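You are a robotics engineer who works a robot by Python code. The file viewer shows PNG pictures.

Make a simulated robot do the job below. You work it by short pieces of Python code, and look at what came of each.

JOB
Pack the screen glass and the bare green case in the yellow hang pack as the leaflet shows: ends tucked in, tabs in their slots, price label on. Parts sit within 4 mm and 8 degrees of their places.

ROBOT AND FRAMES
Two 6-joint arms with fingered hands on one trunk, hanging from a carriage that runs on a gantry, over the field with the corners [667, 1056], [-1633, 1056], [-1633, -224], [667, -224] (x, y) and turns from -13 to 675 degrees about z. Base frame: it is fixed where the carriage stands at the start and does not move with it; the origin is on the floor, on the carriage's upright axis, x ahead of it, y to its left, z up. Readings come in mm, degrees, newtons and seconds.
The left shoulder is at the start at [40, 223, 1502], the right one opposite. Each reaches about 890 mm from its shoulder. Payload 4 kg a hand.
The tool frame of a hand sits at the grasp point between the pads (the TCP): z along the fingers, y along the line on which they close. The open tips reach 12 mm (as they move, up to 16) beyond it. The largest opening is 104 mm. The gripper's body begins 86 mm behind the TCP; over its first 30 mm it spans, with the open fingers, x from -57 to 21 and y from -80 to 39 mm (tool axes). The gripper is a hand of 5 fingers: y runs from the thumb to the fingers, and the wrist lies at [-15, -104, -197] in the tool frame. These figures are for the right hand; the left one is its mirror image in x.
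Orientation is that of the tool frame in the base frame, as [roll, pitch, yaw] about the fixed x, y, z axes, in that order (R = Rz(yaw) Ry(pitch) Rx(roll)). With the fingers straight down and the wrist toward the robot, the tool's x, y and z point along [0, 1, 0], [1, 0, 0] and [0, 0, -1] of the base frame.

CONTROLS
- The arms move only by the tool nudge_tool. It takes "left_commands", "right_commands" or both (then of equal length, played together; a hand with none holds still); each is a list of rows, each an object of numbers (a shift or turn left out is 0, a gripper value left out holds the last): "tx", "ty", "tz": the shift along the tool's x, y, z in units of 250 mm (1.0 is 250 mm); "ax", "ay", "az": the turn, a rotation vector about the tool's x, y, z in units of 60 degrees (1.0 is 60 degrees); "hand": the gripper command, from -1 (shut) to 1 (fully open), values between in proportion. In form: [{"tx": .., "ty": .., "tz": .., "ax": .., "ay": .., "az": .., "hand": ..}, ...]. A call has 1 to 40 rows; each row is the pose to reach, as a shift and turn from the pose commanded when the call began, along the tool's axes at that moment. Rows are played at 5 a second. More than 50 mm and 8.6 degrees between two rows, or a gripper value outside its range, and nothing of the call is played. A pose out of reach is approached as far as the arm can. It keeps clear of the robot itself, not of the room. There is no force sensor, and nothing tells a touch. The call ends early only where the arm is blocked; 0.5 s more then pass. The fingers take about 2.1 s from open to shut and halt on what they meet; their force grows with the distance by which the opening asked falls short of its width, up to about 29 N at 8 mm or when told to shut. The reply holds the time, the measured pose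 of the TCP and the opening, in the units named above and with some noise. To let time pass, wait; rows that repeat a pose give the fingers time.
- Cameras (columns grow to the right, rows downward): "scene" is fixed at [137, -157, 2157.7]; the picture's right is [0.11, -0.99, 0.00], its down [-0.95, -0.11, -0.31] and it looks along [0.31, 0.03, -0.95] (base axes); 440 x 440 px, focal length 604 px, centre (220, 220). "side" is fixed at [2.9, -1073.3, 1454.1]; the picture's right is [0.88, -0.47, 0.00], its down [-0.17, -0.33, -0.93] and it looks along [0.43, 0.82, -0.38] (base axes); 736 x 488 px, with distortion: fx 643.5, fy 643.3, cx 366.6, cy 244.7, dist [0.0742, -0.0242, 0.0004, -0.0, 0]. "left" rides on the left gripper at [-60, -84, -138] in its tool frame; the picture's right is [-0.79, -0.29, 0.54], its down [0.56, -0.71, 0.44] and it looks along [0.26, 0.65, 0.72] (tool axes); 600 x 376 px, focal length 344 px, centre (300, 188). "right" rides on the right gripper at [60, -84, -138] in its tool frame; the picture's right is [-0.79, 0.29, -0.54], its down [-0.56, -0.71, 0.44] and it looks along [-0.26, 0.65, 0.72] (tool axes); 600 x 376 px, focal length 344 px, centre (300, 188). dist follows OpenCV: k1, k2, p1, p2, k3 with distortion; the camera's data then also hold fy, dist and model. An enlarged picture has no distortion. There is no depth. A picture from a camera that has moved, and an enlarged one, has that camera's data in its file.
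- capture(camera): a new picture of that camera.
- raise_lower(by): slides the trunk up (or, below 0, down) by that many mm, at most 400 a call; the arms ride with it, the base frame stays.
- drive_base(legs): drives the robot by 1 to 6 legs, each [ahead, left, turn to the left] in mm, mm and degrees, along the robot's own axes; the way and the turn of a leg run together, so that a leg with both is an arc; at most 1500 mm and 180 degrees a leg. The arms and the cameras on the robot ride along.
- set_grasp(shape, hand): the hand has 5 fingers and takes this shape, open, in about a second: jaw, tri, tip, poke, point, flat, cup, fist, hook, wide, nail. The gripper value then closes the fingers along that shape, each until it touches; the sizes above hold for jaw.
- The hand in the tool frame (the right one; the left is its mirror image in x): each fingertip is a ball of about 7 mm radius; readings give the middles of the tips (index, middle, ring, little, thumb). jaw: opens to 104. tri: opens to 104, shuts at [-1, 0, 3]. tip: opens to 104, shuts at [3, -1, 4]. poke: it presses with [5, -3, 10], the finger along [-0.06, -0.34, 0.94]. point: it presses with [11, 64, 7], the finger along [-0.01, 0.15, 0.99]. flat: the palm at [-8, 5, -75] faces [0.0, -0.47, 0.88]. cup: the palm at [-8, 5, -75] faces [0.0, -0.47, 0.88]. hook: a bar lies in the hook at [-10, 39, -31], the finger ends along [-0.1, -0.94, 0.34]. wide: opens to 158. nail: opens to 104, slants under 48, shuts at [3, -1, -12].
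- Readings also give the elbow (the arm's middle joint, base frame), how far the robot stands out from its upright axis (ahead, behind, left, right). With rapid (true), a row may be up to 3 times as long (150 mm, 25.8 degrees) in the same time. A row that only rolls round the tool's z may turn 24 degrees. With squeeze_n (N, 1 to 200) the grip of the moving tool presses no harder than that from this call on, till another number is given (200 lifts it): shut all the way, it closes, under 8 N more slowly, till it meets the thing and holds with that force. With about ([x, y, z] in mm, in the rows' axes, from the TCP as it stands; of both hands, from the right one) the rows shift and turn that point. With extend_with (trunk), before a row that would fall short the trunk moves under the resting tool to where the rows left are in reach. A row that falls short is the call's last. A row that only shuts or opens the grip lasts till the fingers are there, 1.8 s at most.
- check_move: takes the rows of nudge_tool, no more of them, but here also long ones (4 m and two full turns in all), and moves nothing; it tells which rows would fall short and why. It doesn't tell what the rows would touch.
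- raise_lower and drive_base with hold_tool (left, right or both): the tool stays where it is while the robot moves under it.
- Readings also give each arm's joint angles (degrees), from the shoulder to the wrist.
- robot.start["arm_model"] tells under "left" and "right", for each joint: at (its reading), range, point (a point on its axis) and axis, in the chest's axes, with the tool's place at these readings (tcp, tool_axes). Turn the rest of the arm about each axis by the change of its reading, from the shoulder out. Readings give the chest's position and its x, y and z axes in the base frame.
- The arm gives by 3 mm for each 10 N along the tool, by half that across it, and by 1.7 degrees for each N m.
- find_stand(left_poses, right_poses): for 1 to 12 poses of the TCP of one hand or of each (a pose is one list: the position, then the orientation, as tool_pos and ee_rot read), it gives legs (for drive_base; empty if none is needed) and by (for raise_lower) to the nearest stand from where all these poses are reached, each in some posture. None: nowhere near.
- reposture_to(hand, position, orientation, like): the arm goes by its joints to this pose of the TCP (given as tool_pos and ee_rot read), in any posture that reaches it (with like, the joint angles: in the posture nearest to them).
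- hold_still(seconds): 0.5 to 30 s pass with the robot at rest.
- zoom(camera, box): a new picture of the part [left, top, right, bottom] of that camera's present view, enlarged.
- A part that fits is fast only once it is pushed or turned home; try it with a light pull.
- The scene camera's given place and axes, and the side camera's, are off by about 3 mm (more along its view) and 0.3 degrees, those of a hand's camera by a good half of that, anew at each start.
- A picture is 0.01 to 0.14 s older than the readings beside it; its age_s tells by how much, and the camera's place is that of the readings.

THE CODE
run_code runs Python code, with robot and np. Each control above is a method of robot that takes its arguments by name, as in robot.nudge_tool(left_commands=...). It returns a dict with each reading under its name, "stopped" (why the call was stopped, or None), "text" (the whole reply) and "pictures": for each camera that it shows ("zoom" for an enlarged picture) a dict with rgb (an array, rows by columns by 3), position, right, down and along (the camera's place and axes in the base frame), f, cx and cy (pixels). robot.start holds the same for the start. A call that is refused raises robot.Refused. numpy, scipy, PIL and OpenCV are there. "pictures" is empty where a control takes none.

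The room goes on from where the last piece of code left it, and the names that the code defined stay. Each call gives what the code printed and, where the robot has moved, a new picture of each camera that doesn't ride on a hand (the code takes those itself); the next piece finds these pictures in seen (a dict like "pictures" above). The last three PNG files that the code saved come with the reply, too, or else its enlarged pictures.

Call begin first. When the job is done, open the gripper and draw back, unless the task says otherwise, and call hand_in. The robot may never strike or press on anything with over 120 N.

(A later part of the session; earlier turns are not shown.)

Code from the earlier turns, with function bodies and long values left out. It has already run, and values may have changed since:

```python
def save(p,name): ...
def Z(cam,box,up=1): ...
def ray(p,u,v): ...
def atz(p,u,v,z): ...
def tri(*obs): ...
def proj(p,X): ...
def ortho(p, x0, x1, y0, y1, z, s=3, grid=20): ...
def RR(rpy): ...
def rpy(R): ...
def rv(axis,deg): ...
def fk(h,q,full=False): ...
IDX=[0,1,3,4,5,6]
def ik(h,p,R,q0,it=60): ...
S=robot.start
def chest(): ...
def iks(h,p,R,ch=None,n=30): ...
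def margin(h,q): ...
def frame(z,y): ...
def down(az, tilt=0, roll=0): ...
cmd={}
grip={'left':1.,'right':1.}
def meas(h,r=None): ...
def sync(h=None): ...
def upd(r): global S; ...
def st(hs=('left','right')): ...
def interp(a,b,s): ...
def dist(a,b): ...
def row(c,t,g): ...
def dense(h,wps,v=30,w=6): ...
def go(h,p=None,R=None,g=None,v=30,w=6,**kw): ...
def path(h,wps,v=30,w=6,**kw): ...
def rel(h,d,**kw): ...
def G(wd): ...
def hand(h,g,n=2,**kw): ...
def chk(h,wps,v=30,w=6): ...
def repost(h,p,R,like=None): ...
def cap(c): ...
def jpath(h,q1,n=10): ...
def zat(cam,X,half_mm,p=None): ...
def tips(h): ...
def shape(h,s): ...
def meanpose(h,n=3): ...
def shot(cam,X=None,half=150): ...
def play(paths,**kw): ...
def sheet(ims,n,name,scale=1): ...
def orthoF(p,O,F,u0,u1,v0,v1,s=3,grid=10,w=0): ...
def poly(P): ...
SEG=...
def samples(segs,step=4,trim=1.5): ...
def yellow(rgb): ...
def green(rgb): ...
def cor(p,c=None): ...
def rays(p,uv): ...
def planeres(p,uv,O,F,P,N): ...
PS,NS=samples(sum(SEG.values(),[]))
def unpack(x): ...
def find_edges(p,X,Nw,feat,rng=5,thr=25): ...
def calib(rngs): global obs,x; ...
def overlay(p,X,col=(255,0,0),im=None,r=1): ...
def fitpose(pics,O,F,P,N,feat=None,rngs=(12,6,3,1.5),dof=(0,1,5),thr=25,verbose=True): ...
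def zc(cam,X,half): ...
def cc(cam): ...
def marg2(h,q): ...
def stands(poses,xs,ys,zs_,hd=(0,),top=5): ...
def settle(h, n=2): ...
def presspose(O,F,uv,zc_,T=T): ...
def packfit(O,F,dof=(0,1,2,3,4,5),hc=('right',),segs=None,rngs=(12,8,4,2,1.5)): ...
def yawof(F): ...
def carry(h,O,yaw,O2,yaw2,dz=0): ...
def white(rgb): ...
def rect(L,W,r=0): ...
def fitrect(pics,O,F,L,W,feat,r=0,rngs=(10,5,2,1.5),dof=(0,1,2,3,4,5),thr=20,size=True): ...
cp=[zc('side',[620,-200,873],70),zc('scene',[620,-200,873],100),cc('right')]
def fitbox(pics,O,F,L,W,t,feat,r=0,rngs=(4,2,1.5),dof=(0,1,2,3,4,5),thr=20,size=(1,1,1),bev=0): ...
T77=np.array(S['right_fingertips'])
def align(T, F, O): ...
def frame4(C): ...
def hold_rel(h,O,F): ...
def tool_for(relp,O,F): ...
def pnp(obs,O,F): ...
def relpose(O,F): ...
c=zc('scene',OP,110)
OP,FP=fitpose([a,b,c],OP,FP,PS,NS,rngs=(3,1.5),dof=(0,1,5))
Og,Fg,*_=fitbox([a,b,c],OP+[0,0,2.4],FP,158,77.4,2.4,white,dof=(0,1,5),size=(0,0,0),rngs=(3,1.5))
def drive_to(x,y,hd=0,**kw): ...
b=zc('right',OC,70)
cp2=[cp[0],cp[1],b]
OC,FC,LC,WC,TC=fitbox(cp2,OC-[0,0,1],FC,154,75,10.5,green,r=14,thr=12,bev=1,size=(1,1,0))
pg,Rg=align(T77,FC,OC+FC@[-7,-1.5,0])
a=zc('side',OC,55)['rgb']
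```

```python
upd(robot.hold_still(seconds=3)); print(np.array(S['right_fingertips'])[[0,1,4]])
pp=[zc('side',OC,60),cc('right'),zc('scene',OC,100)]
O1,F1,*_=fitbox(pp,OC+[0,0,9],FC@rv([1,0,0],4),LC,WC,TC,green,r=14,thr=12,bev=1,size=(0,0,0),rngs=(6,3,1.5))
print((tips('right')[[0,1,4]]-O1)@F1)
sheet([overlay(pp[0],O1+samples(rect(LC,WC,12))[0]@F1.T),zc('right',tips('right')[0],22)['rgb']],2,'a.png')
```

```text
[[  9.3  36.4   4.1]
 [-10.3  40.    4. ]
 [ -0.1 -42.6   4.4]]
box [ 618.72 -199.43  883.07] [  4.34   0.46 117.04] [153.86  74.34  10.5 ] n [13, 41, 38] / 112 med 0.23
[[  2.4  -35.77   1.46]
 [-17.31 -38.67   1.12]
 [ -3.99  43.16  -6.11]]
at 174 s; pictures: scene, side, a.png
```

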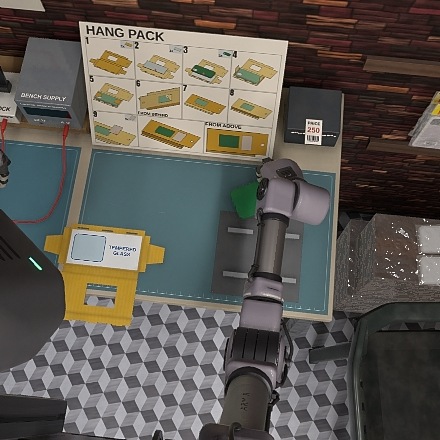

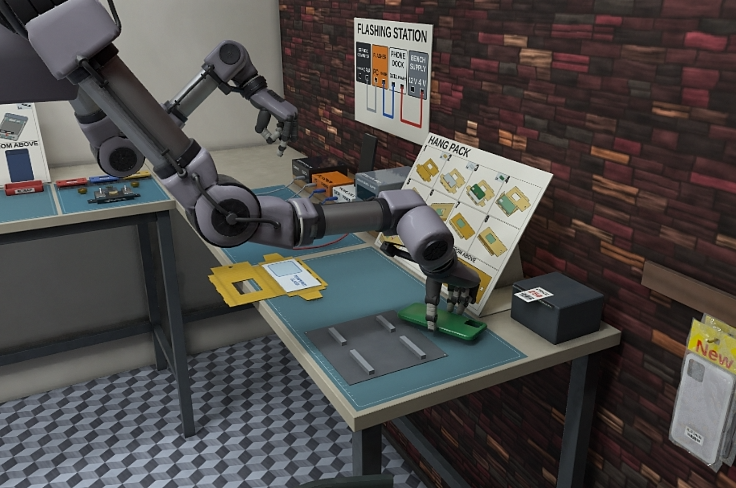

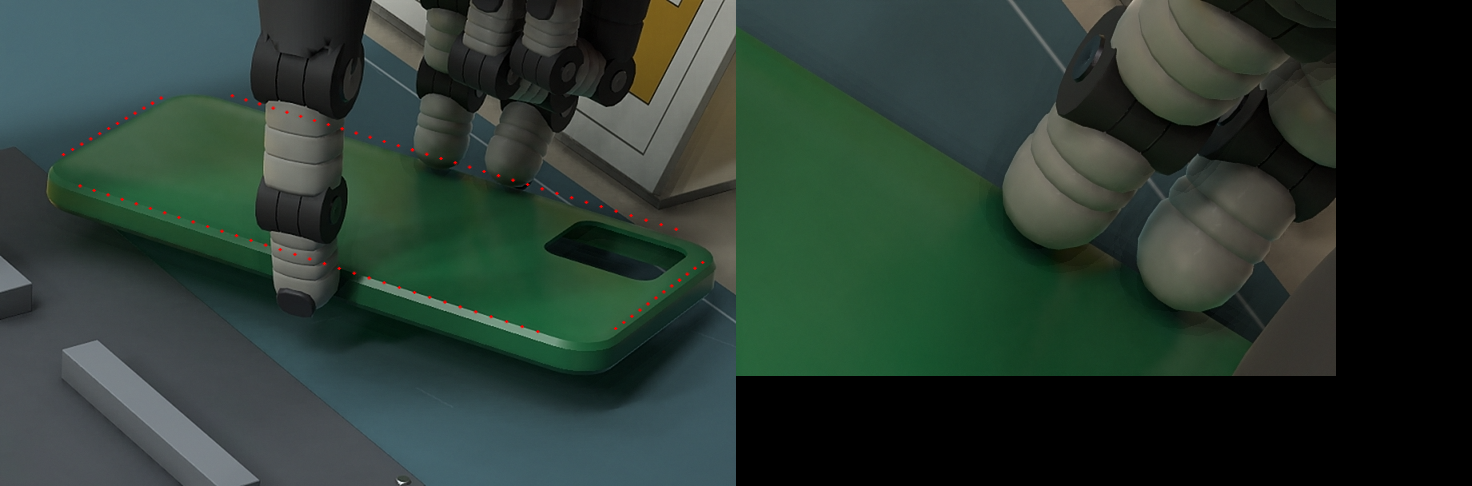

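```python
rel('right',[0,0,-8],v=2); hand('right',G(90),4); rel('right',[0,0,15],v=5); go('right',cmd['right'][0]+[-25,-50,70],down(35)); upd(robot.hold_still(seconds=.5))
pp=[zc('side',OC,70),zc('right',OC,70),zc('scene',OC,100)]
OC,FC,*_=fitbox(pp,OC,FC,LC,WC,TC,green,r=14,thr=12,bev=1,size=(0,0,0),rngs=(8,4,1.5))
# how the tips move as the hand closes
for s in ('tri','jaw'):
    if S['right_shape']!=s: shape('right',s)
    for wd in (90,80,72,64):
        hand('right',G(wd),3,squeeze_n=200); print(s,wd,S['right_grip_width'],np.array(S['right_fingertips']).tolist())
save(overlay(pp[0],OC+samples(rect(LC,WC,12))[0]@FC.T),'a.png')
```

```text
box [ 622.95 -194.34  872.8 ] [  0.7   -0.55 114.95] [153.86  74.34  10.5 ] n [20, 42, 57] / 112 med 0.07
tri 90 88.4 [[9.7, 52.3, 4.2], [-9.2, 51.4, 3.9], [-26.1, -6.9, -55.9], [-41.9, -9.9, -62.7], [0.1, -52.7, 2.6]]
tri 80 79.0 [[10.5, 47.0, 3.6], [-9.5, 47.0, 3.1], [-25.7, -7.1, -56.2], [-41.9, -9.9, -62.7], [-0.5, -47.9, 3.0]]
tri 72 70.1 [[9.7, 43.2, 3.9], [-10.1, 43.2, 3.6], [-25.7, -7.1, -56.2], [-41.9, -9.9, -62.7], [0.3, -43.1, 2.8]]
tri 64 62.7 [[9.0, 39.1, 3.1], [-10.0, 39.1, 3.5], [-25.7, -7.1, -56.2], [-41.9, -9.9, -62.7], [0.3, -40.3, 3.1]]
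jaw 90 89.1 [[10.0, 52.4, 3.3], [-10.1, 51.7, 4.3], [-30.6, 53.4, -0.3], [-53.1, 49.8, -15.2], [1.0, -52.5, 2.8]]
jaw 80 78.6 [[10.1, 46.6, 3.6], [-10.2, 47.6, 4.3], [-29.7, 47.7, -0.6], [-53.0, 44.5, -13.2], [0.4, -47.1, 3.0]]
jaw 72 71.7 [[9.2, 42.3, 4.0], [-10.0, 43.3, 3.7], [-29.4, 43.9, -0.5], [-51.0, 42.5, -11.9], [-0.1, -44.1, 3.4]]
jaw 64 64.2 [[9.2, 38.4, 4.4], [-9.4, 39.5, 4.5], [-28.9, 39.3, -0.2], [-51.0, 38.5, -10.8], [0.7, -39.8, 2.9]]
at 189 s; pictures: scene, side, a.png
```

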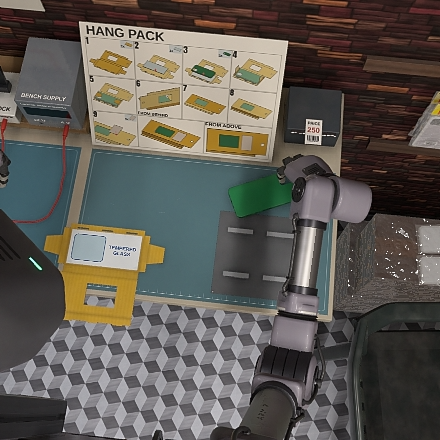

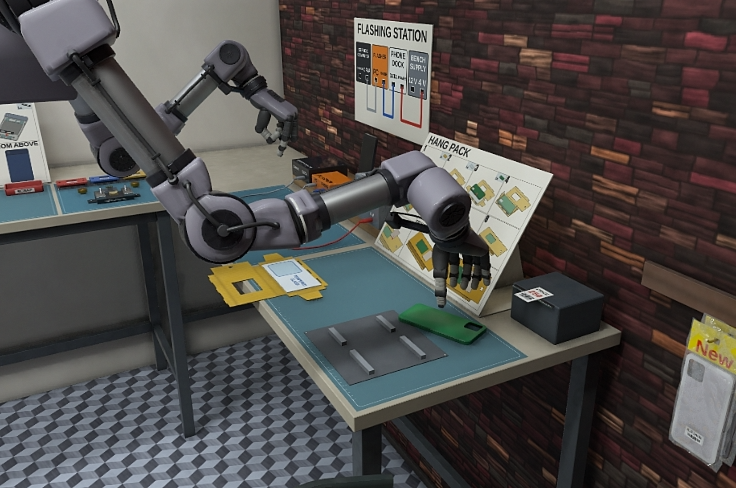

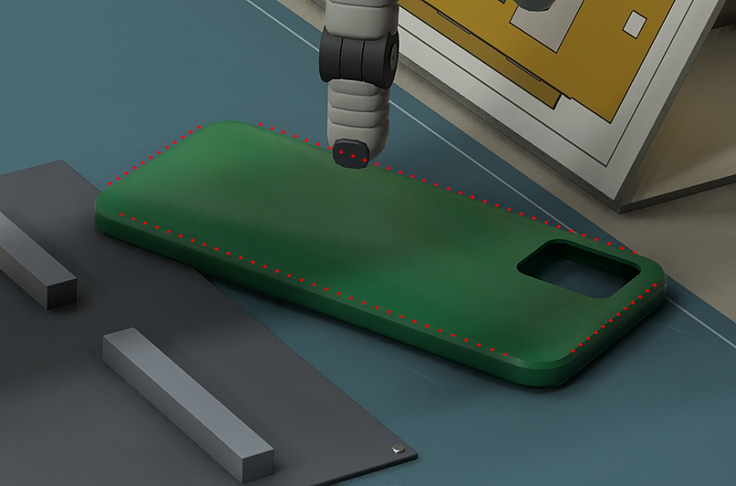

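```python
shape('right','tri'); hand('right',G(86),3)
T=np.array([[10,44,3.8],[-10,44,3.6],[0,0,0],[0,0,0],[0,-44,2.9]])
FC=RR([0,0,yawof(FC)])
pg,Rg=align(T,FC,OC+FC@[-1,0,0]); pg[2]+=868.3-OC[2]
go('right',pg+[0,0,50],Rg); go('right',pg+[0,0,16],Rg,v=12); settle('right',3); print((tips('right')[[0,1,4]]-OC)@FC)
go('right',pg,Rg,v=4); upd(robot.hold_still(seconds=.5)); print((tips('right')[[0,1,4]]-OC)@FC, tips('right')[[0,1,4],2]); st('right')
hand('right',G(66),6,squeeze_n=4); print(S['right_grip_width'],(tips('right')[[0,1,4]]-OC)@FC)
a=zc('right',tips('right')[0],25)['rgb']
rel('right',[0,0,10],v=3); upd(robot.hold_still(seconds=1)); st('right'); print(np.array(S['right_fingertips'])[[0,1,4]])
sheet([a,zc('side',OC,55)['rgb']],2,'a.png')
```

```text
[[ 10.48 -48.96  12.15]
 [-10.82 -48.43  11.79]
 [  1.41  52.49  11.19]]
[[  9.04 -51.96  -3.94]
 [-12.26 -51.62  -4.3 ]
 [ -0.91  49.41  -4.72]] [868.86 868.49 868.08]
right t 196.4 p [ 624.5 -195.2  872.3] rpy [179.4  -0.7 115.1] w 86.7 err [1.15 0.09 0.7 ] [ 0.15 -0.02  0.14] q [ 28.   4.   0.  56.  25. -52. -35.]
73.3 [[  7.49 -43.4   -3.26]
 [-11.4  -42.86  -4.  ]
 [ -2.23  44.97  -4.06]]
right t 200.6 p [ 625.5 -196.3  880.1] rpy [179.4  -0.7 114.9] w 73.4 err [ 2.15 -1.01 -1.5 ] [ 0.15 -0.02 -0.06] q [ 27.   4.   0.  58.  24. -53. -34.]
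[[  9.1  42.6   3.6]
 [ -9.8  42.    4.1]
 [ -0.4 -45.8   3.2]]
at 201 s; pictures: scene, side, a.png
```

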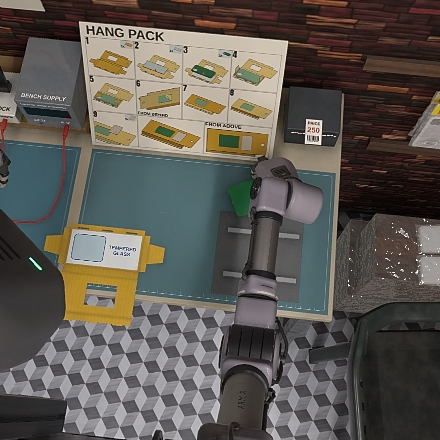

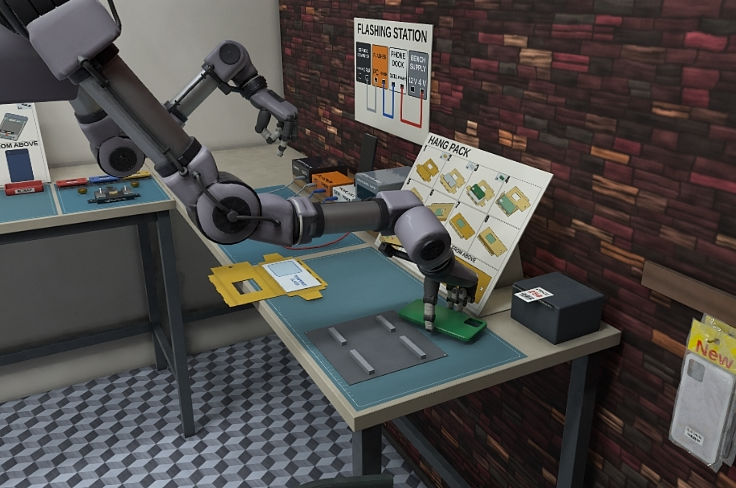

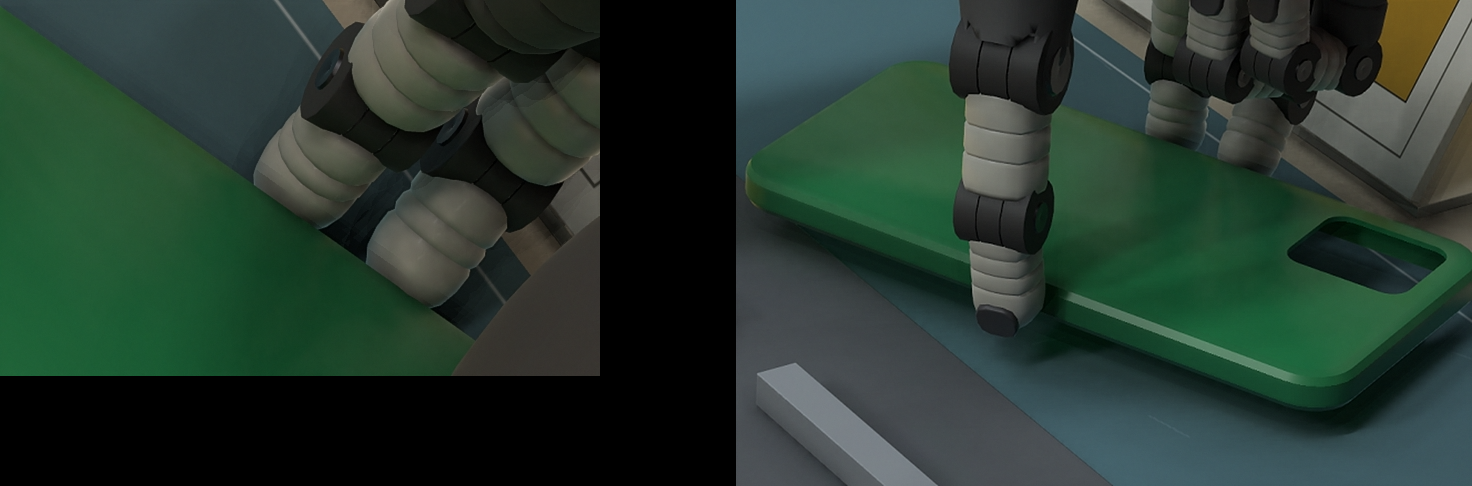

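```python
rel('right',[-15,0,12],v=5); go('right',[590,-195,895],rv([0,0,1],-15)@cmd['right'][1],v=8,w=2)
drive_to(-50,400); settle('right',3); st('right'); print(np.array(S['right_fingertips'])[[0,1,4]])
Tn=np.array(S['right_fingertips'])
p1,R1=align(T,FP,OP+FP@[-1,0,2.4+6.2+9])
if chk('right',[(p1,R1)]): go('right',p1,R1,v=8,w=2)
settle('right',2)
pp=[zc('side',OP,70),cc('right'),zc('scene',OP,110)]
def green2(rgb):
    a=rgb.astype(float); return 120*(a[...,1]-np.maximum(a[...,0],a[...,2]))/(a[...,1]+15)
O1,F1,*_=fitbox(pp,OP+[0,0,2.4+10.3+9],FP,LC,WC,TC,green2,r=14,thr=10,bev=1,size=(0,0,0),rngs=(6,3,1.5))
print(relpose(O1,F1))
sheet([overlay(p,O1+samples(rect(LC,WC,12))[0]@F1.T) for p in pp[:2]],2,'a.png')
```

```text
base [-47.8, 405.2, -0.3] [-50.3, 403.4, 1444.3]
right t 207.4 p [530.7 144.8 892.9] rpy [179.3  -0.7  99.7] w 73.4 err [-0.03  0.13 -0.07] [0. 0. 0.] q [ 17.   1.   0.  74.   9. -54. -13.]
[[  9.1  42.6   3.6]
 [ -9.8  42.    4.1]
 [ -0.4 -45.8   3.2]]
ok margin 21.1 end q [  4.  -2.   0.  88.  -1. -54.  -1.]
box [452.98 146.69 884.45] [ 0.43 -0.98 89.86] [153.86  74.34  10.5 ] n [74, 67, 56] / 112 med 0.19
(array([ 0.57,  2.24, 21.05]), np.float64(-0.34))
at 211 s; pictures: scene, side, a.png
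```

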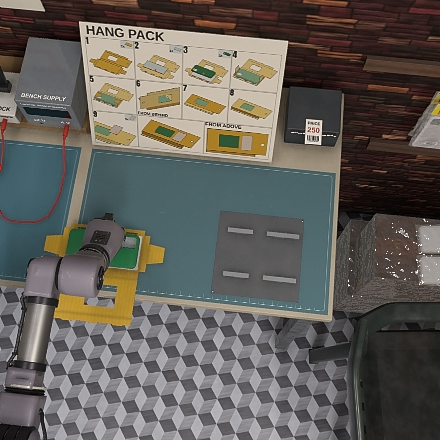

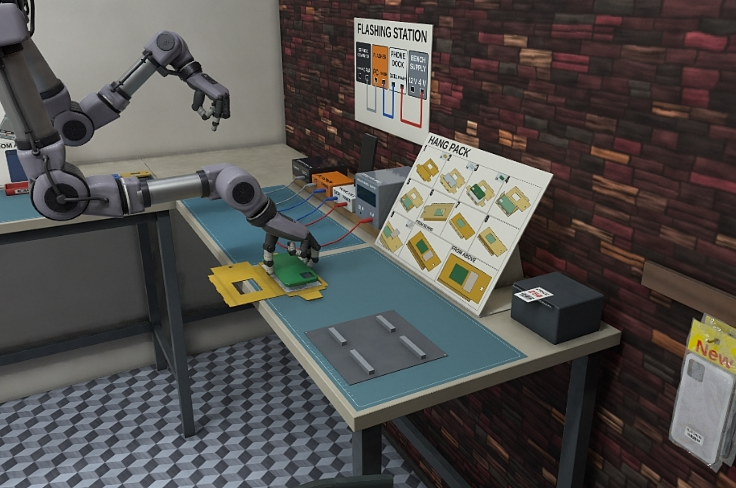

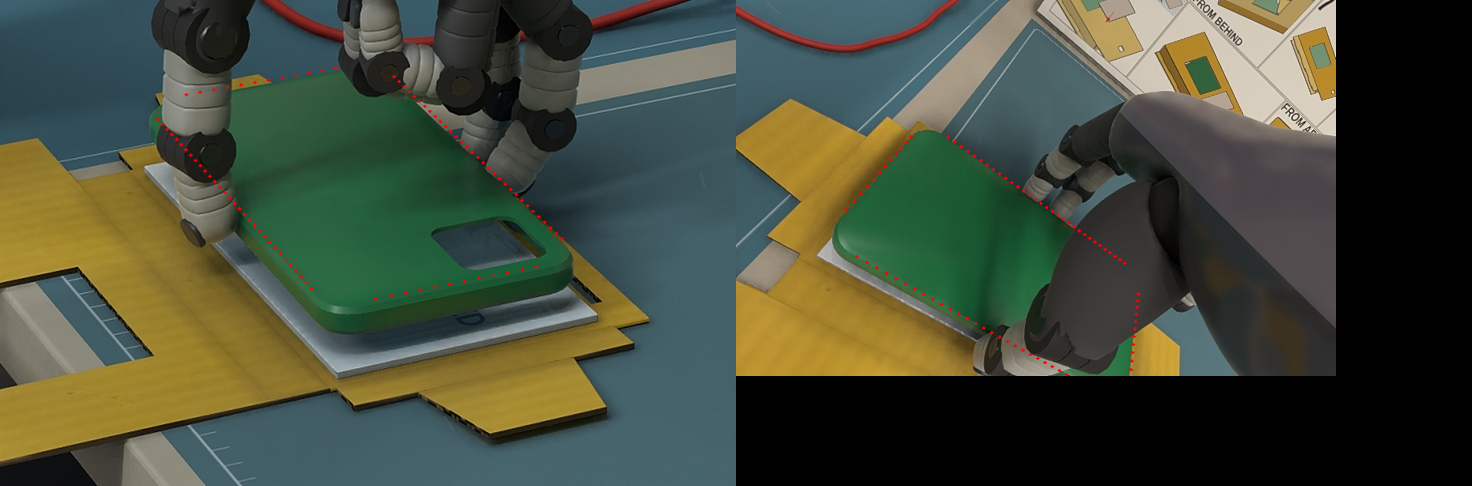

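```python
cr=hold_rel('right',O1,F1)
def held(h,relp,n=2):
    p,R=meanpose(h,n); return p+R@relp[0],R@relp[1]
t=tool_for(cr,OP+[0,0,12.7+3],FP); go('right',*t,v=3)
for k in range(2):
    o,f=held('right',cr); print(relpose(o,f)); e=OP+[0,0,12.7+(1.5 if k==0 else 0)]-o; rel('right',e,v=2)
o,f=held('right',cr); print(relpose(o,f),rpy(f))
save(zc('side',OP,60),'a.png')
```

```text
(array([-0.16, -1.85, 14.32]), np.float64(0.06))
(array([ 0.4 ,  0.3 , 15.02]), np.float64(0.06))
(array([ 0.5 , -0.85, 14.22]), np.float64(0.06)) [-0.22 -0.08 90.26]
at 216 s; pictures: scene, side, a.png
```

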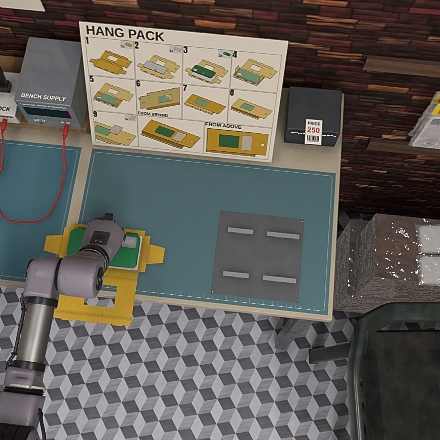

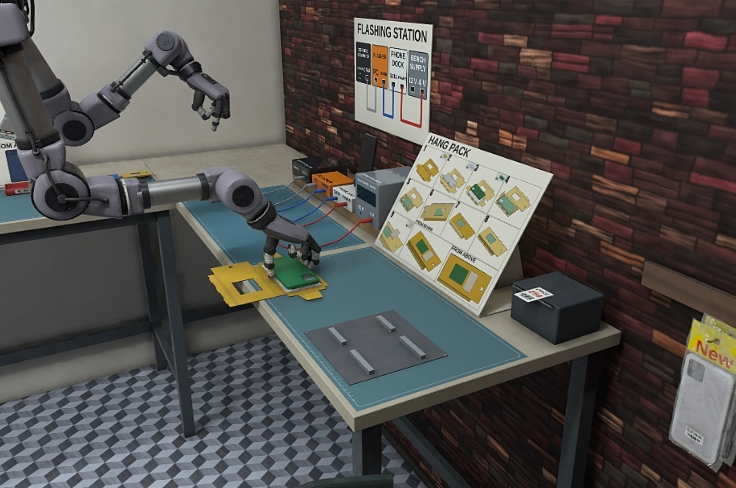

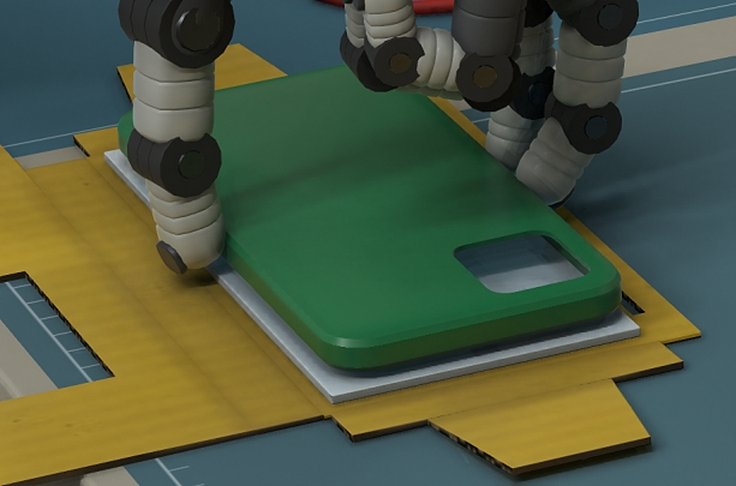

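```python
rel('right',[-.4,-.3,-2.2],v=1.2); o,f=held('right',cr); print(relpose(o,f))
hand('right',G(88),4); rel('right',[0,0,30],v=6); go('right',[430,-40,1000],down(25)); upd(robot.hold_still(seconds=.5))
a=zc('side',OP,70); b=zc('right',OP,90); c=zc('scene',OP,110)
OP,FP=fitpose([a,b,c],OP,FP,PS,NS,rngs=(3,1.5),dof=(0,1,5))
O1,F1,*_=fitbox([a,b,c],OP+[0,0,12.7],FP,LC,WC,TC,green2,r=14,thr=10,bev=1,size=(0,0,0),rngs=(4,2,1.5),dof=(0,1,2,5)); print(relpose(O1,F1))
sheet([orthoF(c,OP,FP,-110,110,-60,70,s=3,w=6),a['rgb']],2,'a.png')
```

```text
(array([-0.15,  0.4 , 12.27]), np.float64(0.06))
fit [455.25 146.26 863.4 ] [ 0.    0.   90.25] n 396 / 933 med 0.29 0.08
box [454.39 146.77 874.54] [ 0.   0.  90.7] [153.86  74.34  10.5 ] n [97, 94, 112] / 112 med 0.2
(array([ 0.51,  0.85, 11.14]), np.float64(0.46))
at 223 s; pictures: scene, side, a.png
```

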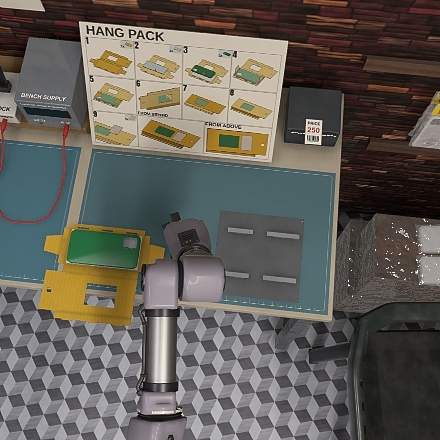

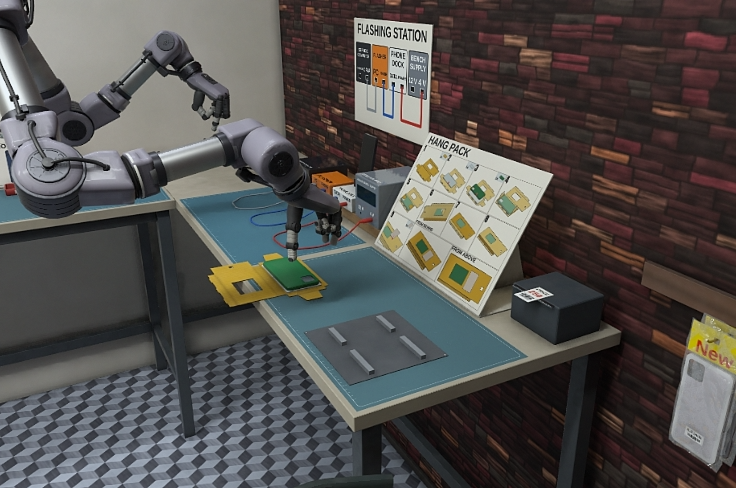

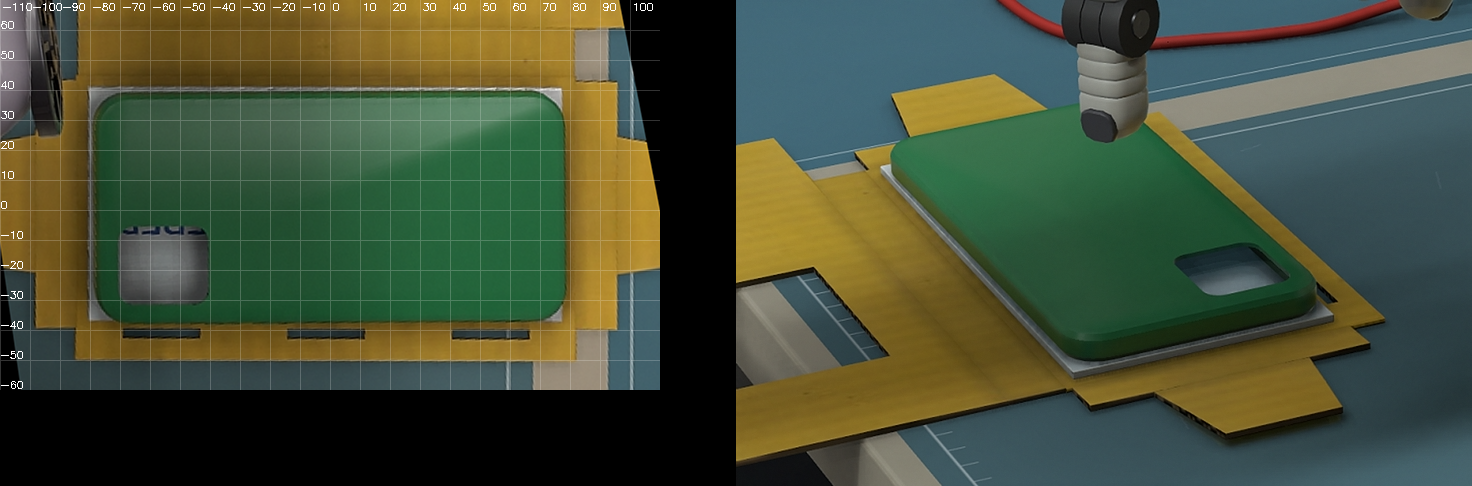

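```python
def PW(u,v,w): return OP+FP@np.array([u,v,w],float)
shape('right','nail'); NT={}
for wd in (70,60,54,48,44,40,36,32):
    hand('right',G(wd),3,squeeze_n=200); NT[wd]=np.array(S['right_fingertips'])[[0,4]]; print(wd,S['right_grip_width'],NT[wd].tolist())
hand('right',G(47),3)
ps=[('right',PW(-120,0,0),down(-8)),('right',PW(-100,0,30),down(-8)),('left',PW(35,0,20),down(-70,10))]
stands(ps,(-150,-75,0),(160,200,240,280),(1400,1500),(0,-12,15),8);
```

```text
70 70.9 [[8.7, 41.4, 2.5], [-0.2, -42.8, 2.3]]
60 60.3 [[8.5, 35.1, -3.2], [1.0, -35.9, -5.2]]
54 53.4 [[9.1, 32.7, -8.0], [0.3, -35.4, -9.2]]
48 47.7 [[8.4, 30.1, -12.8], [0.8, -31.5, -13.1]]
44 41.9 [[8.2, 27.6, -11.5], [0.0, -29.8, -12.3]]
40 39.9 [[8.4, 26.1, -12.4], [-1.0, -28.2, -12.4]]
36 35.5 [[8.1, 23.8, -11.9], [0.1, -26.1, -13.8]]
32 32.3 [[7.1, 21.9, -12.6], [0.7, -24.1, -12.9]]
[(-1.1, -75, 200, 1500, 0), (-1.5, -75, 280, 1500, -12), (-1.7, -150, 200, 1400, 0), (-3.4, -150, 280, 1400, -12), (-4.3, 0, 200, 1500, 0), (-4.4, 0, 280, 1500, -12), (-4.4, -75, 240, 1500, 0), (-4.7, -150, 240, 1400, 0)]
at 234 s; pictures: scene, side
```

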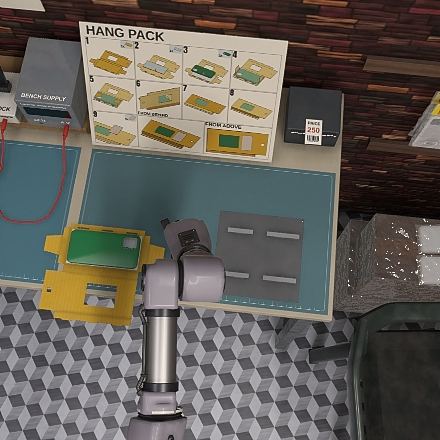

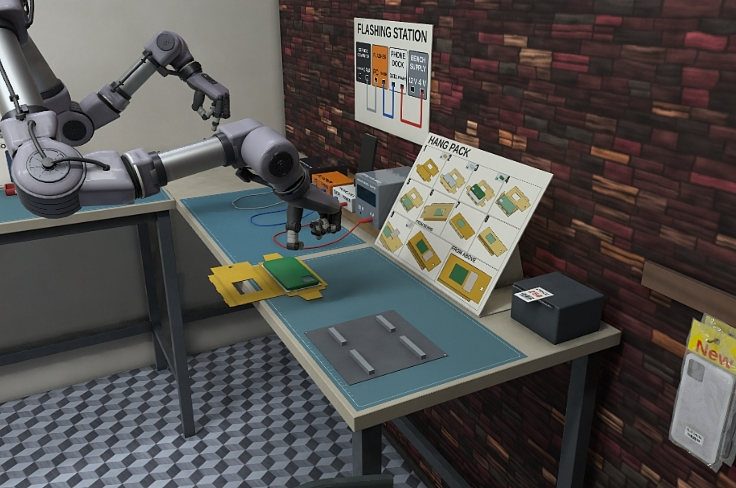

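```python
def osearch(h,X,tp,chp,azs,tilts,rolls,top=6,hd=0):
    out=[]; C=rv([0,0,1],hd); q0=np.array([15,5,0,85,30,-80,-50.])
    for az in azs:
      for t in tilts:
        for r in rolls:
            R=down(az,t,r); q,ok=ik(h,C.T@(X-R@np.array(tp)-chp),C.T@R,q0,40)
            if ok: out.append((round(float(marg2(h,q)),1),az,t,r,q.round(0)[IDX].astype(int).tolist()))
    out.sort(reverse=True)
    for o in out[:top]: print(o)
for chp in ([-100,230,1420],[-100,260,1420]):
    print(chp); osearch('left',PW(45,0,19),[-5,-3,3],np.array(chp),(-60,-75,-90,-105),(0,15,30),(-15,0,15),4)
    osearch('right',PW(-120,0,8),[4,0,-12],np.array(chp),(-8,),(0,),(0,),1)
```

```text
[-100, 230, 1420]
(5.0, -60, 30, -15, [31, -9, 47, 64, -64, -79])
(4.0, -90, 30, 15, [29, -10, 52, 61, -69, -105])
(3.9, -75, 30, 0, [30, -10, 51, 60, -67, -90])
(0.5, -75, 30, 15, [18, -13, 68, 54, -58, -95])
(4.3, -8, 0, 0, [12, -10, 75, -18, -51, 14])
[-100, 260, 1420]
(2.3, -60, 30, -15, [32, -12, 44, 62, -62, -79])
(1.2, -90, 30, 15, [30, -13, 49, 60, -67, -106])
(1.1, -75, 30, 0, [31, -13, 48, 58, -64, -91])
(-2.7, -60, 30, 0, [20, -17, 64, 49, -54, -79])
(8.0, -8, 0, 0, [12, -6, 76, -13, -51, 12])
at 234 s; pictures: none, as the robot has not moved
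```

```python
go('right',[430,110,1000],down(10))
drive_to(-100,235); upd(robot.raise_lower(by=-20)); sync(); st()
RL=down(-68,30,-5); TL=np.array(S['left_fingertips'])[0]; print(TL)
pL=PW(40,0,12+7)-RL@TL
TN=(NT[48]+NT[44])/2; dl=TN[0]-TN[1]; midN=TN.mean(0)
RN=down(-3,np.degrees(np.arctan2(dl[2],dl[1])))
pN=PW(-119,0,-1.4+8.5)-RN@midN
chk('left',[(pL+[0,40,60],RL),(pL,RL)]); chk('right',[(pN+[0,0,60],RN),(pN,RN)])
print(robot.check_move(left_commands=[row(cmd['left'],(pL+[0,40,60],RL),None),row(cmd['left'],(pL,RL),None)],right_commands=[row(cmd['right'],(pN+[0,0,60],RN),None),row(cmd['right'],(pN,RN),None)])['text'][:500])
```

```text
base [-94.5, 242.8, -0.4] [-98.3, 237.5, 1446.3]
left t 238.5 p [ 398.4  485.1 1078.3] rpy [-179.9    0.1   49.4] w 0.0 err [0. 0. 0.] [0. 0. 0.] q [ 15.  13.   0. 118.  35. -98. -24.]
right t 238.5 p [382.2 -54.4 981.3] rpy [179.9   0.3  99.8] w 47.2 err [0. 0. 0.] [0. 0. 0.] q [  2.   8.   0. 112.  13. -77.  -7.]
[-4.5 -0.4  2.9]
ok margin 12.4 end q [ 28. -11.   0.  51.  60. -63. -85.]
ok margin 13.5 end q [ 12.  -8.   0.  74. -12. -49.   6.]
every row is in reach
left fingertips at the last pose, as now bent (base frame): [[455.0, 185.0, 881.0], [463.0, 218.0, 921.0], [476.0, 230.0, 926.0], [489.0, 241.0, 929.0], [448.0, 209.0, 918.0]]
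right fingertips at the last pose, as now bent (base frame): [[485.0, 31.0, 871.0], [451.0, 14.0, 905.0], [447.0, -2.0, 914.0], [443.0, -18.0, 920.0], [425.0, 26.0, 871.0]]
at 238 s; pictures: scene, side
```

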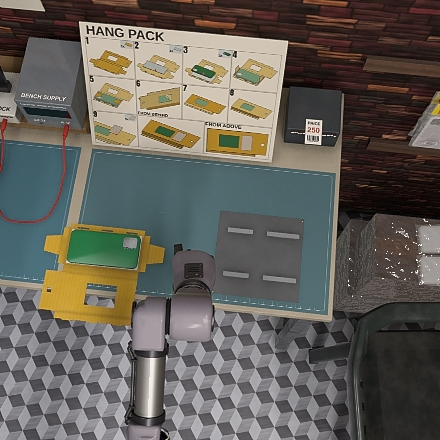

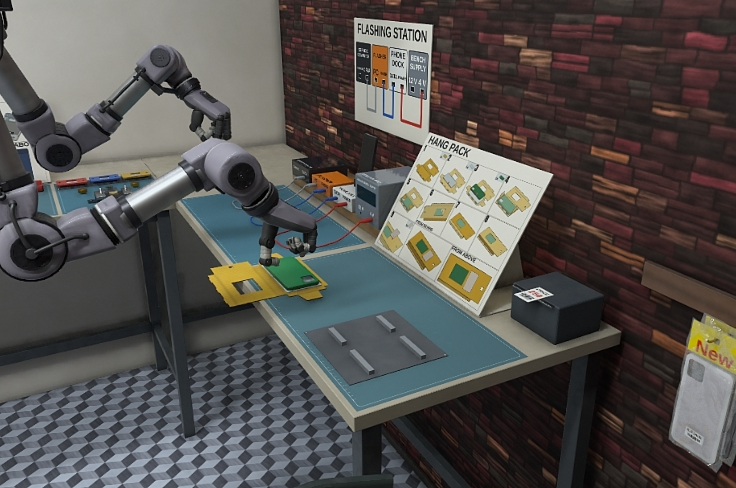

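```python
path('left',[(pL+[0,40,70],RL),(pL+[0,0,12],RL)],v=20,w=5); settle('left',3)
path('right',[(pN+[0,0,60],RN),(pN+[0,0,12],RN)],v=20); settle('right',3)
def loc(h,i=(0,4)): return (tips(h)[list(i)]-OP)@FP
go('left',pL+[0,0,4],RL,v=4); go('right',pN+[0,0,4],RN,v=4); upd(robot.hold_still(seconds=.5))
print(loc('left',[0]),loc('right'))
sheet([zc('side',PW(-119,0,5),35)['rgb'],zc('left',PW(-20,0,5),60)['rgb']],2,'a.png')
```

```text
[[37.81  0.92 22.13]] [[-113.81  -31.25   11.74]
 [-118.15   30.     12.28]]
at 250 s; pictures: scene, side, a.png
```

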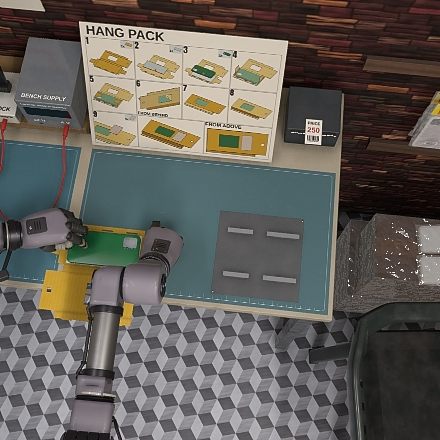

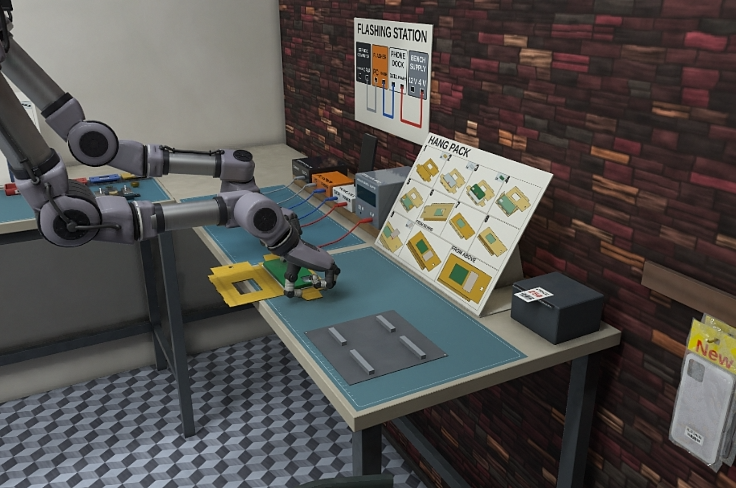

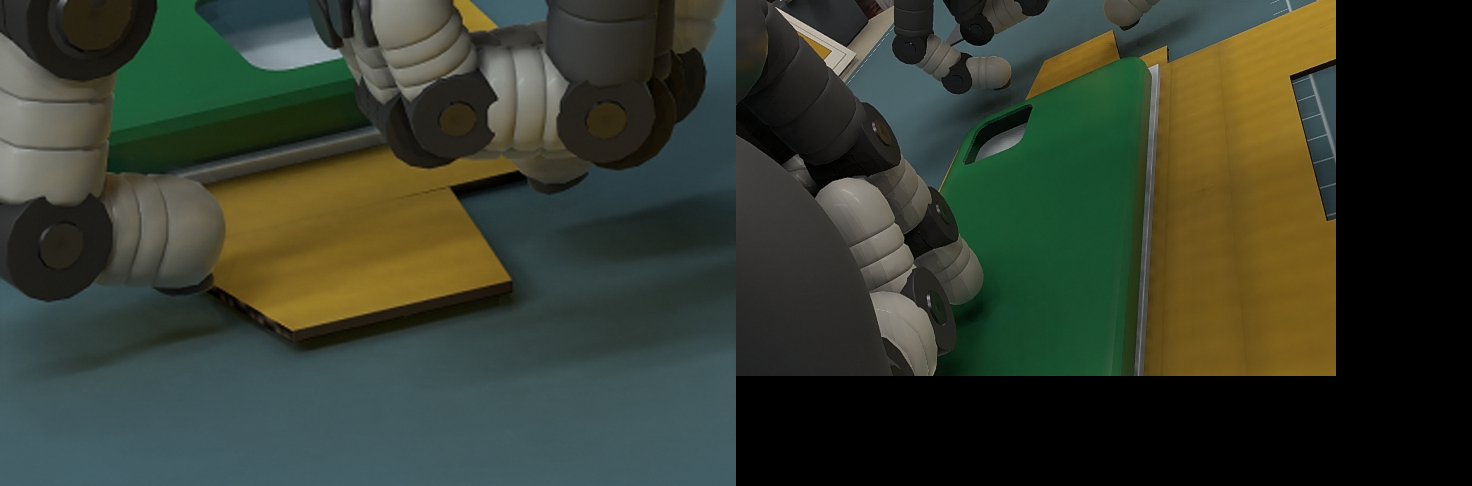

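```python
rel('left',[0,0,-5.5],v=2); rel('right',[0,-3,-2],v=2); rel('right',[0,0,-3.8],v=2); upd(robot.hold_still(seconds=.5)); print(loc('left',[0]),loc('right')); st()
hand('right',G(25),5,squeeze_n=5); print(S['right_grip_width'],loc('right'))
a=zc('side',PW(-119,0,5),35)['rgb']
rel('right',[0,1,8],v=2); upd(robot.hold_still(seconds=.5)); print(S['right_grip_width'],loc('right'))
sheet([a,zc('side',PW(-119,0,5),35)['rgb']],2,'a.png')
```

```text
[[38.12  1.82 16.73]] [[-117.51  -31.74    5.64]
 [-121.85   29.52    6.18]]
left t 252.8 p [457.3 187.  882.5] rpy [149.8   4.2  19.7] w 0.0 err [-1.83 -1.87 -0.76] [-0.06 -0.16  0.21] q [ 28. -11.   0.  51.  60. -63. -86.]
right t 252.8 p [457.4  21.7 856.8] rpy [179.4  -0.2  87. ] w 47.2 err [0.85 1.83 0.52] [ 0.2  -0.08 -0.  ] q [ 12.  -8.   0.  74. -11. -49.   6.]
31.4 [[-118.02  -23.16    4.84]
 [-122.95   24.      5.17]]
31.1 [[-117.22  -23.38   13.4 ]
 [-122.16   23.77   13.81]]
at 257 s; pictures: scene, side, a.png
```

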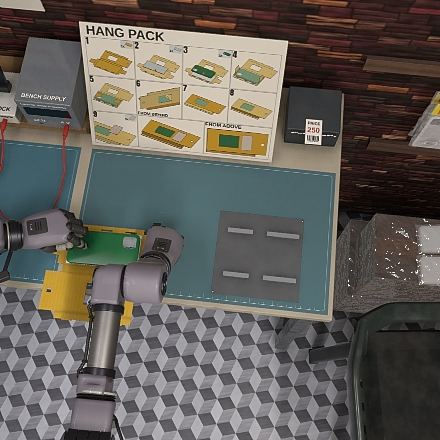

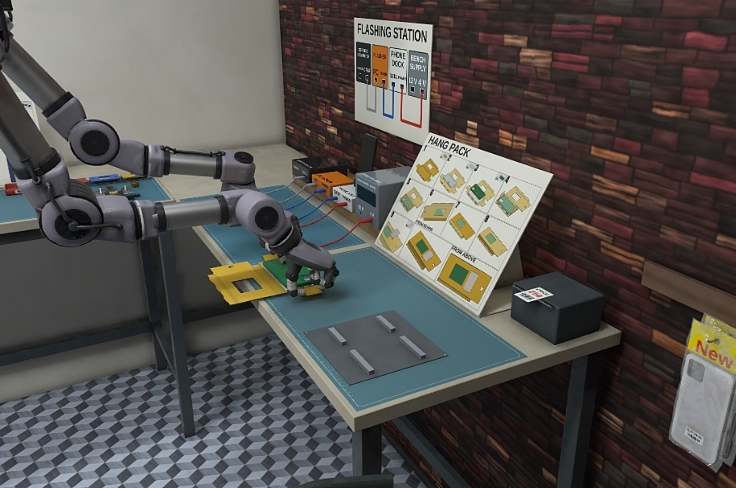

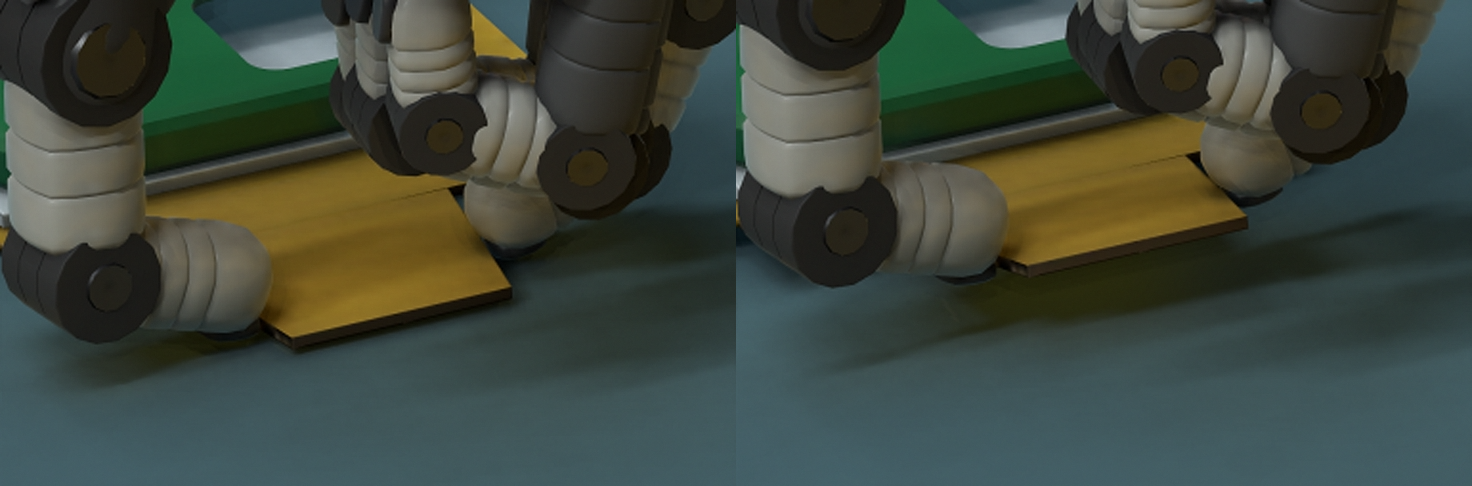

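```python
def arcrows(h,C,axis,a0,a1,ptool,frac,n):
    # carry the tool point ptool round the axis through C by a1-a0 deg, turning the tool by frac of it
    p,R=cmd[h]; X=p+R@ptool; out=[]
    for k in range(1,n+1):
        a=(a1-a0)*k/n; Xk=C+rv(axis,a)@(X-C); Rk=rv(axis,a*frac)@R; out.append((Xk-Rk@ptool,Rk,None))
    return out
ptN=np.array(S['right_fingertips'])[[0,4]].mean(0)+[0,0,5.5]
rows=arcrows('right',PW(-83.6,0,0),FP[:,1],14,50,ptN,.45,12); print((rows[-1][0]+rows[-1][1]@ptN-OP)@FP)
if chk('right',rows): play({'right':rows})
upd(robot.hold_still(seconds=.5)); print(S['right_grip_width'],loc('right'))
a=zc('side',PW(-105,0,15),45)['rgb']; b=zc('left',PW(-100,0,15),50)['rgb']
sheet([a,b],2,'a.png')
```

```text
[-110.1     1.37   27.61]
ok margin 7.6 end q [ 12. -15.   0.  73. -38. -50.  11.]
24.4 [[-113.57  -20.87   22.25]
 [-119.42   19.65   23.65]]
at 259 s; pictures: scene, side, a.png
```

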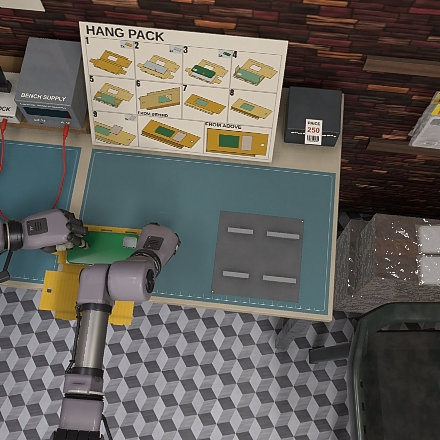

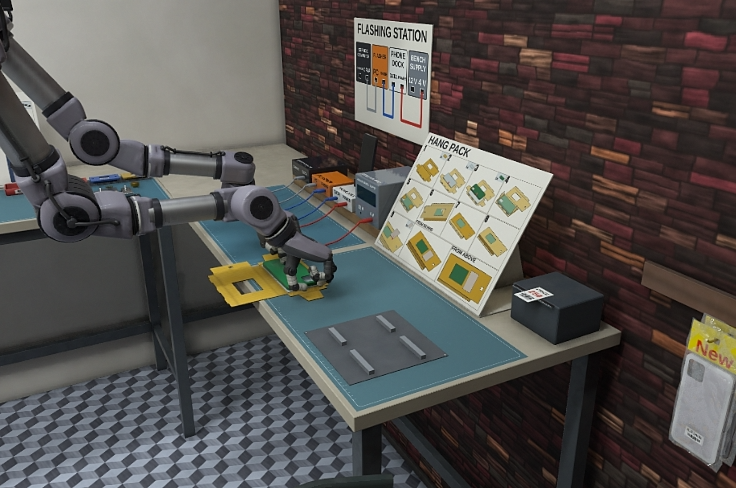

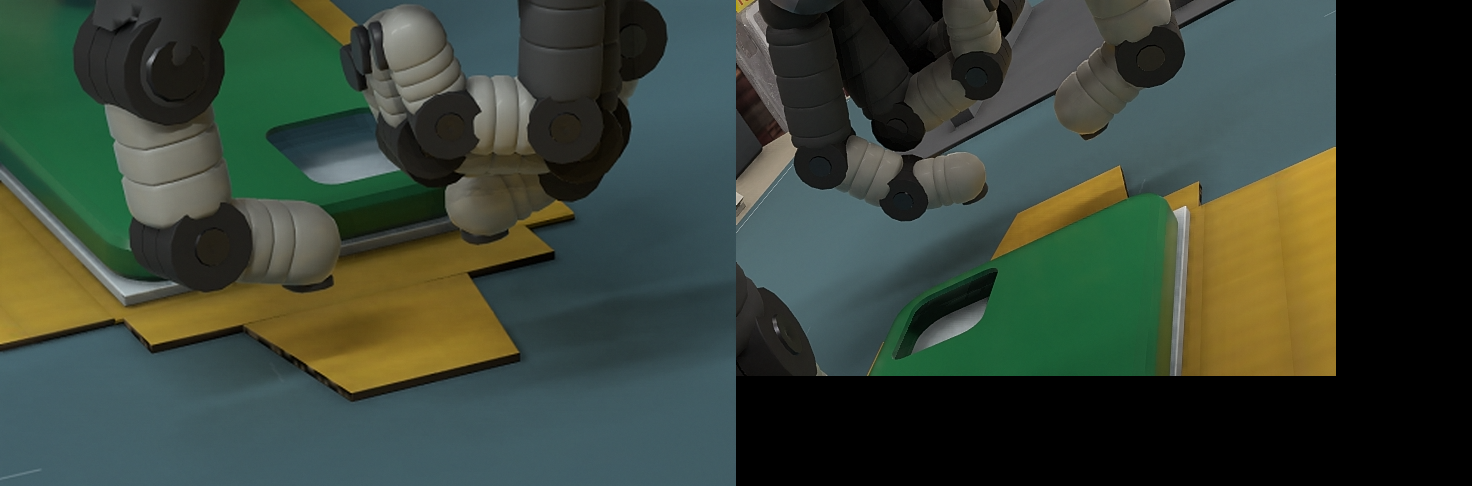

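```python
st(); print(S['text']); print(ptN, loc('right'), (cmd['right'][0]-OP)@FP)
```

```text
left t 258.9 p [457.3 187.  882.5] rpy [149.9   4.3  19.7] w 0.0 err [-1.83 -1.87 -0.76] [ 0.   -0.03  0.21] q [ 28. -11.   0.  51.  60. -63. -86.]
right t 258.9 p [456.5  25.  874.5] rpy [179.3   6.2  86.9] w 24.4 err [-0.1 -0.1 -0.2] [0. 0. 0.] q [ 12. -11.   0.  75. -22. -51.   7.]
t: 258.9
left_tool_pos: [457.3, 187.0, 882.5]
left_ee_rot: [149.9, 4.3, 19.7]
left_grip_width: 0.0
left_shape: poke
left_fingertips: [[-5.4, -0.1, 2.4], [10.6, -3.8, -46.9], [26.3, -7.9, -55.8], [42.6, -9.7, -61.4], [-6.0, -3.2, -40.2]]
left_joint angles: [28.0, -10.8, 0.0, 51.2, 59.9, -62.8, -85.5]
left_elbow: [128.4, 395.0, 1141.3]
right_tool_pos: [456.5, 25.0, 874.5]
right_ee_rot: [179.3, 6.2, 86.9]
right_grip_width: 24.4
right_shape: nail
right_fingertips: [[7.6, 19.8, -11.8], [-10.6, -3.7, -46.9], [-25.8, -6.9, -55.9], [-42.0, -10.1, -62.4], [-0.7, -20.3, -12.8]]
right_joint angles: [12.4, -11.2, 0.0, 74.9, -21.6, -50.7, 7.4]
right_elbow: [38.1, 82.5, 1105.7]
trunk travel left (down, up): [-598.0, 202.0]
robot x, y, heading: [-94.7, 242.3, -0.4]
stands out: [619.0, 94.0, 288.0, 288.0]
chest position: [-99.3, 237.2, 1424.7]
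chest axes: [[1.0, -0.0091, 0.0], [0.0091, 1.0, 0.0], [0.0, 0.0, 1.0]]
[ 4.  -2.3 -5.9] [[-113.57  -20.87   22.25]
 [-119.42   19.65   23.65]] [-121.17   -0.83   11.3 ]
at 259 s; pictures: none, as the robot has not moved
```

```python
def play(paths,**kw):
    n=len(next(iter(paths.values()))); i=0
    while i<n:
        j=min(n,i+40)
        for h in paths:
            for k in range(i,j):
                if dist(cmd[h],paths[h][k])[1]>150: j=min(j,k);break
        a={h+'_commands':[row(cmd[h],t,t[2]) for t in paths[h][i:j]] for h in paths}
        r=upd(robot.nudge_tool(**a,**kw))
        if r['stopped'] or 'short by' in r['text']:
            print('FELL SHORT',[l for l in r['text'].split('\n') if 'short' in l])
            for h in paths: sync(h)
            return False
        for h in paths:
            cmd[h]=paths[h][j-1][:2]
            for t in paths[h][i:j]:
                if t[2] is not None: grip[h]=t[2]
        i=j
    return True
def marg2(h,q): return min(margin(h,q),q[1]+11)
# articulated model: hinge (point, axis) in flat coordinates, parent
HW=-0.7
HG=dict(wallP=(None,(83.6,0,HW),(0,-1,0)),tongP=('wallP',(97.3,0,HW),(0,-1,0)),wallN=(None,(-83.6,0,HW),(0,1,0)),tongN=('wallN',(-97.3,0,HW),(0,1,0)),
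        spine=(None,(0,42.9,HW),(1,0,0)),lid=('spine',(0,59.4,HW),(1,0,0)),front=('lid',(0,145.6,HW),(1,0,0)))
ANG={k:0. for k in HG}
def panel(k,A):
    if k in (None,'base'): return np.zeros(3),np.eye(3)
    par,c,ax=HG[k]; o,f=panel(par,A); r=rv(ax,A[k]); c=np.array(c,float); return o+f@(c-r@c),f@r
def PP(k,P,A=None):
    o,f=panel(k,A or ANG); return OP+(o+np.array(P,float)@f.T)@FP.T
def draw(p,A=None,keys=None,w=(0,)):
    im=p['rgb'].copy()
    for k in keys or SEG:
        for ww in w: overlay(p,PP(k,samples(SEG[k],3,0)[0]+[0,0,ww],A),im=im,r=.8)
    return im
rel('left',[0,0,25],v=6); rel('right',[0,-10,40],v=10)
shape('right','tip'); hand('right',1,2,squeeze_n=200)
path('right',[(PW(-110,0,110),down(45,10))],v=20); rel('left',[0,80,40])
drive_to(-70,150); st()
TT=np.array(S['right_fingertips']); print(TT[[0,4]])
RT=down(85,12); pT=PW(-133.3-7-6,0,6.2)-RT@TT[4]
RL=down(-75,30,0); pL=PW(58,0,18.3)-RL@TL
chk('right',[(pT+[0,0,50],RT),(pT,RT),(pT+[0,60,20],down(85,25))]); chk('left',[(pL+[0,0,50],RL),(pL,RL)])
```

```text
base [-70.8, 151.6, -0.7] [-70.0, 152.7, 1424.8]
left t 267.9 p [486.8 180.1 947.8] rpy [149.8   4.3  19.7] w 0.0 err [0. 0. 0.] [0. 0. 0.] q [ 22.  -4.   0.  74.  61. -74. -72.]
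right t 267.9 p [484.1 -49.6 972.6] rpy [170.    0.1 134.8] w 102.0 err [0. 0. 0.] [0. 0. 0.] q [ 15.   5.   0.  95.  37. -75. -43.]
[[ 11.4  56.2   5.3]
 [  0.2 -59.2   1.9]]
ok margin 18.2 end q [ 28.  -5.   0.  60.  58. -83. -89.]
ok margin 20.8 end q [ 21.  -0.   0.  65.  67. -74. -88.]
at 268 s; pictures: scene, side
```

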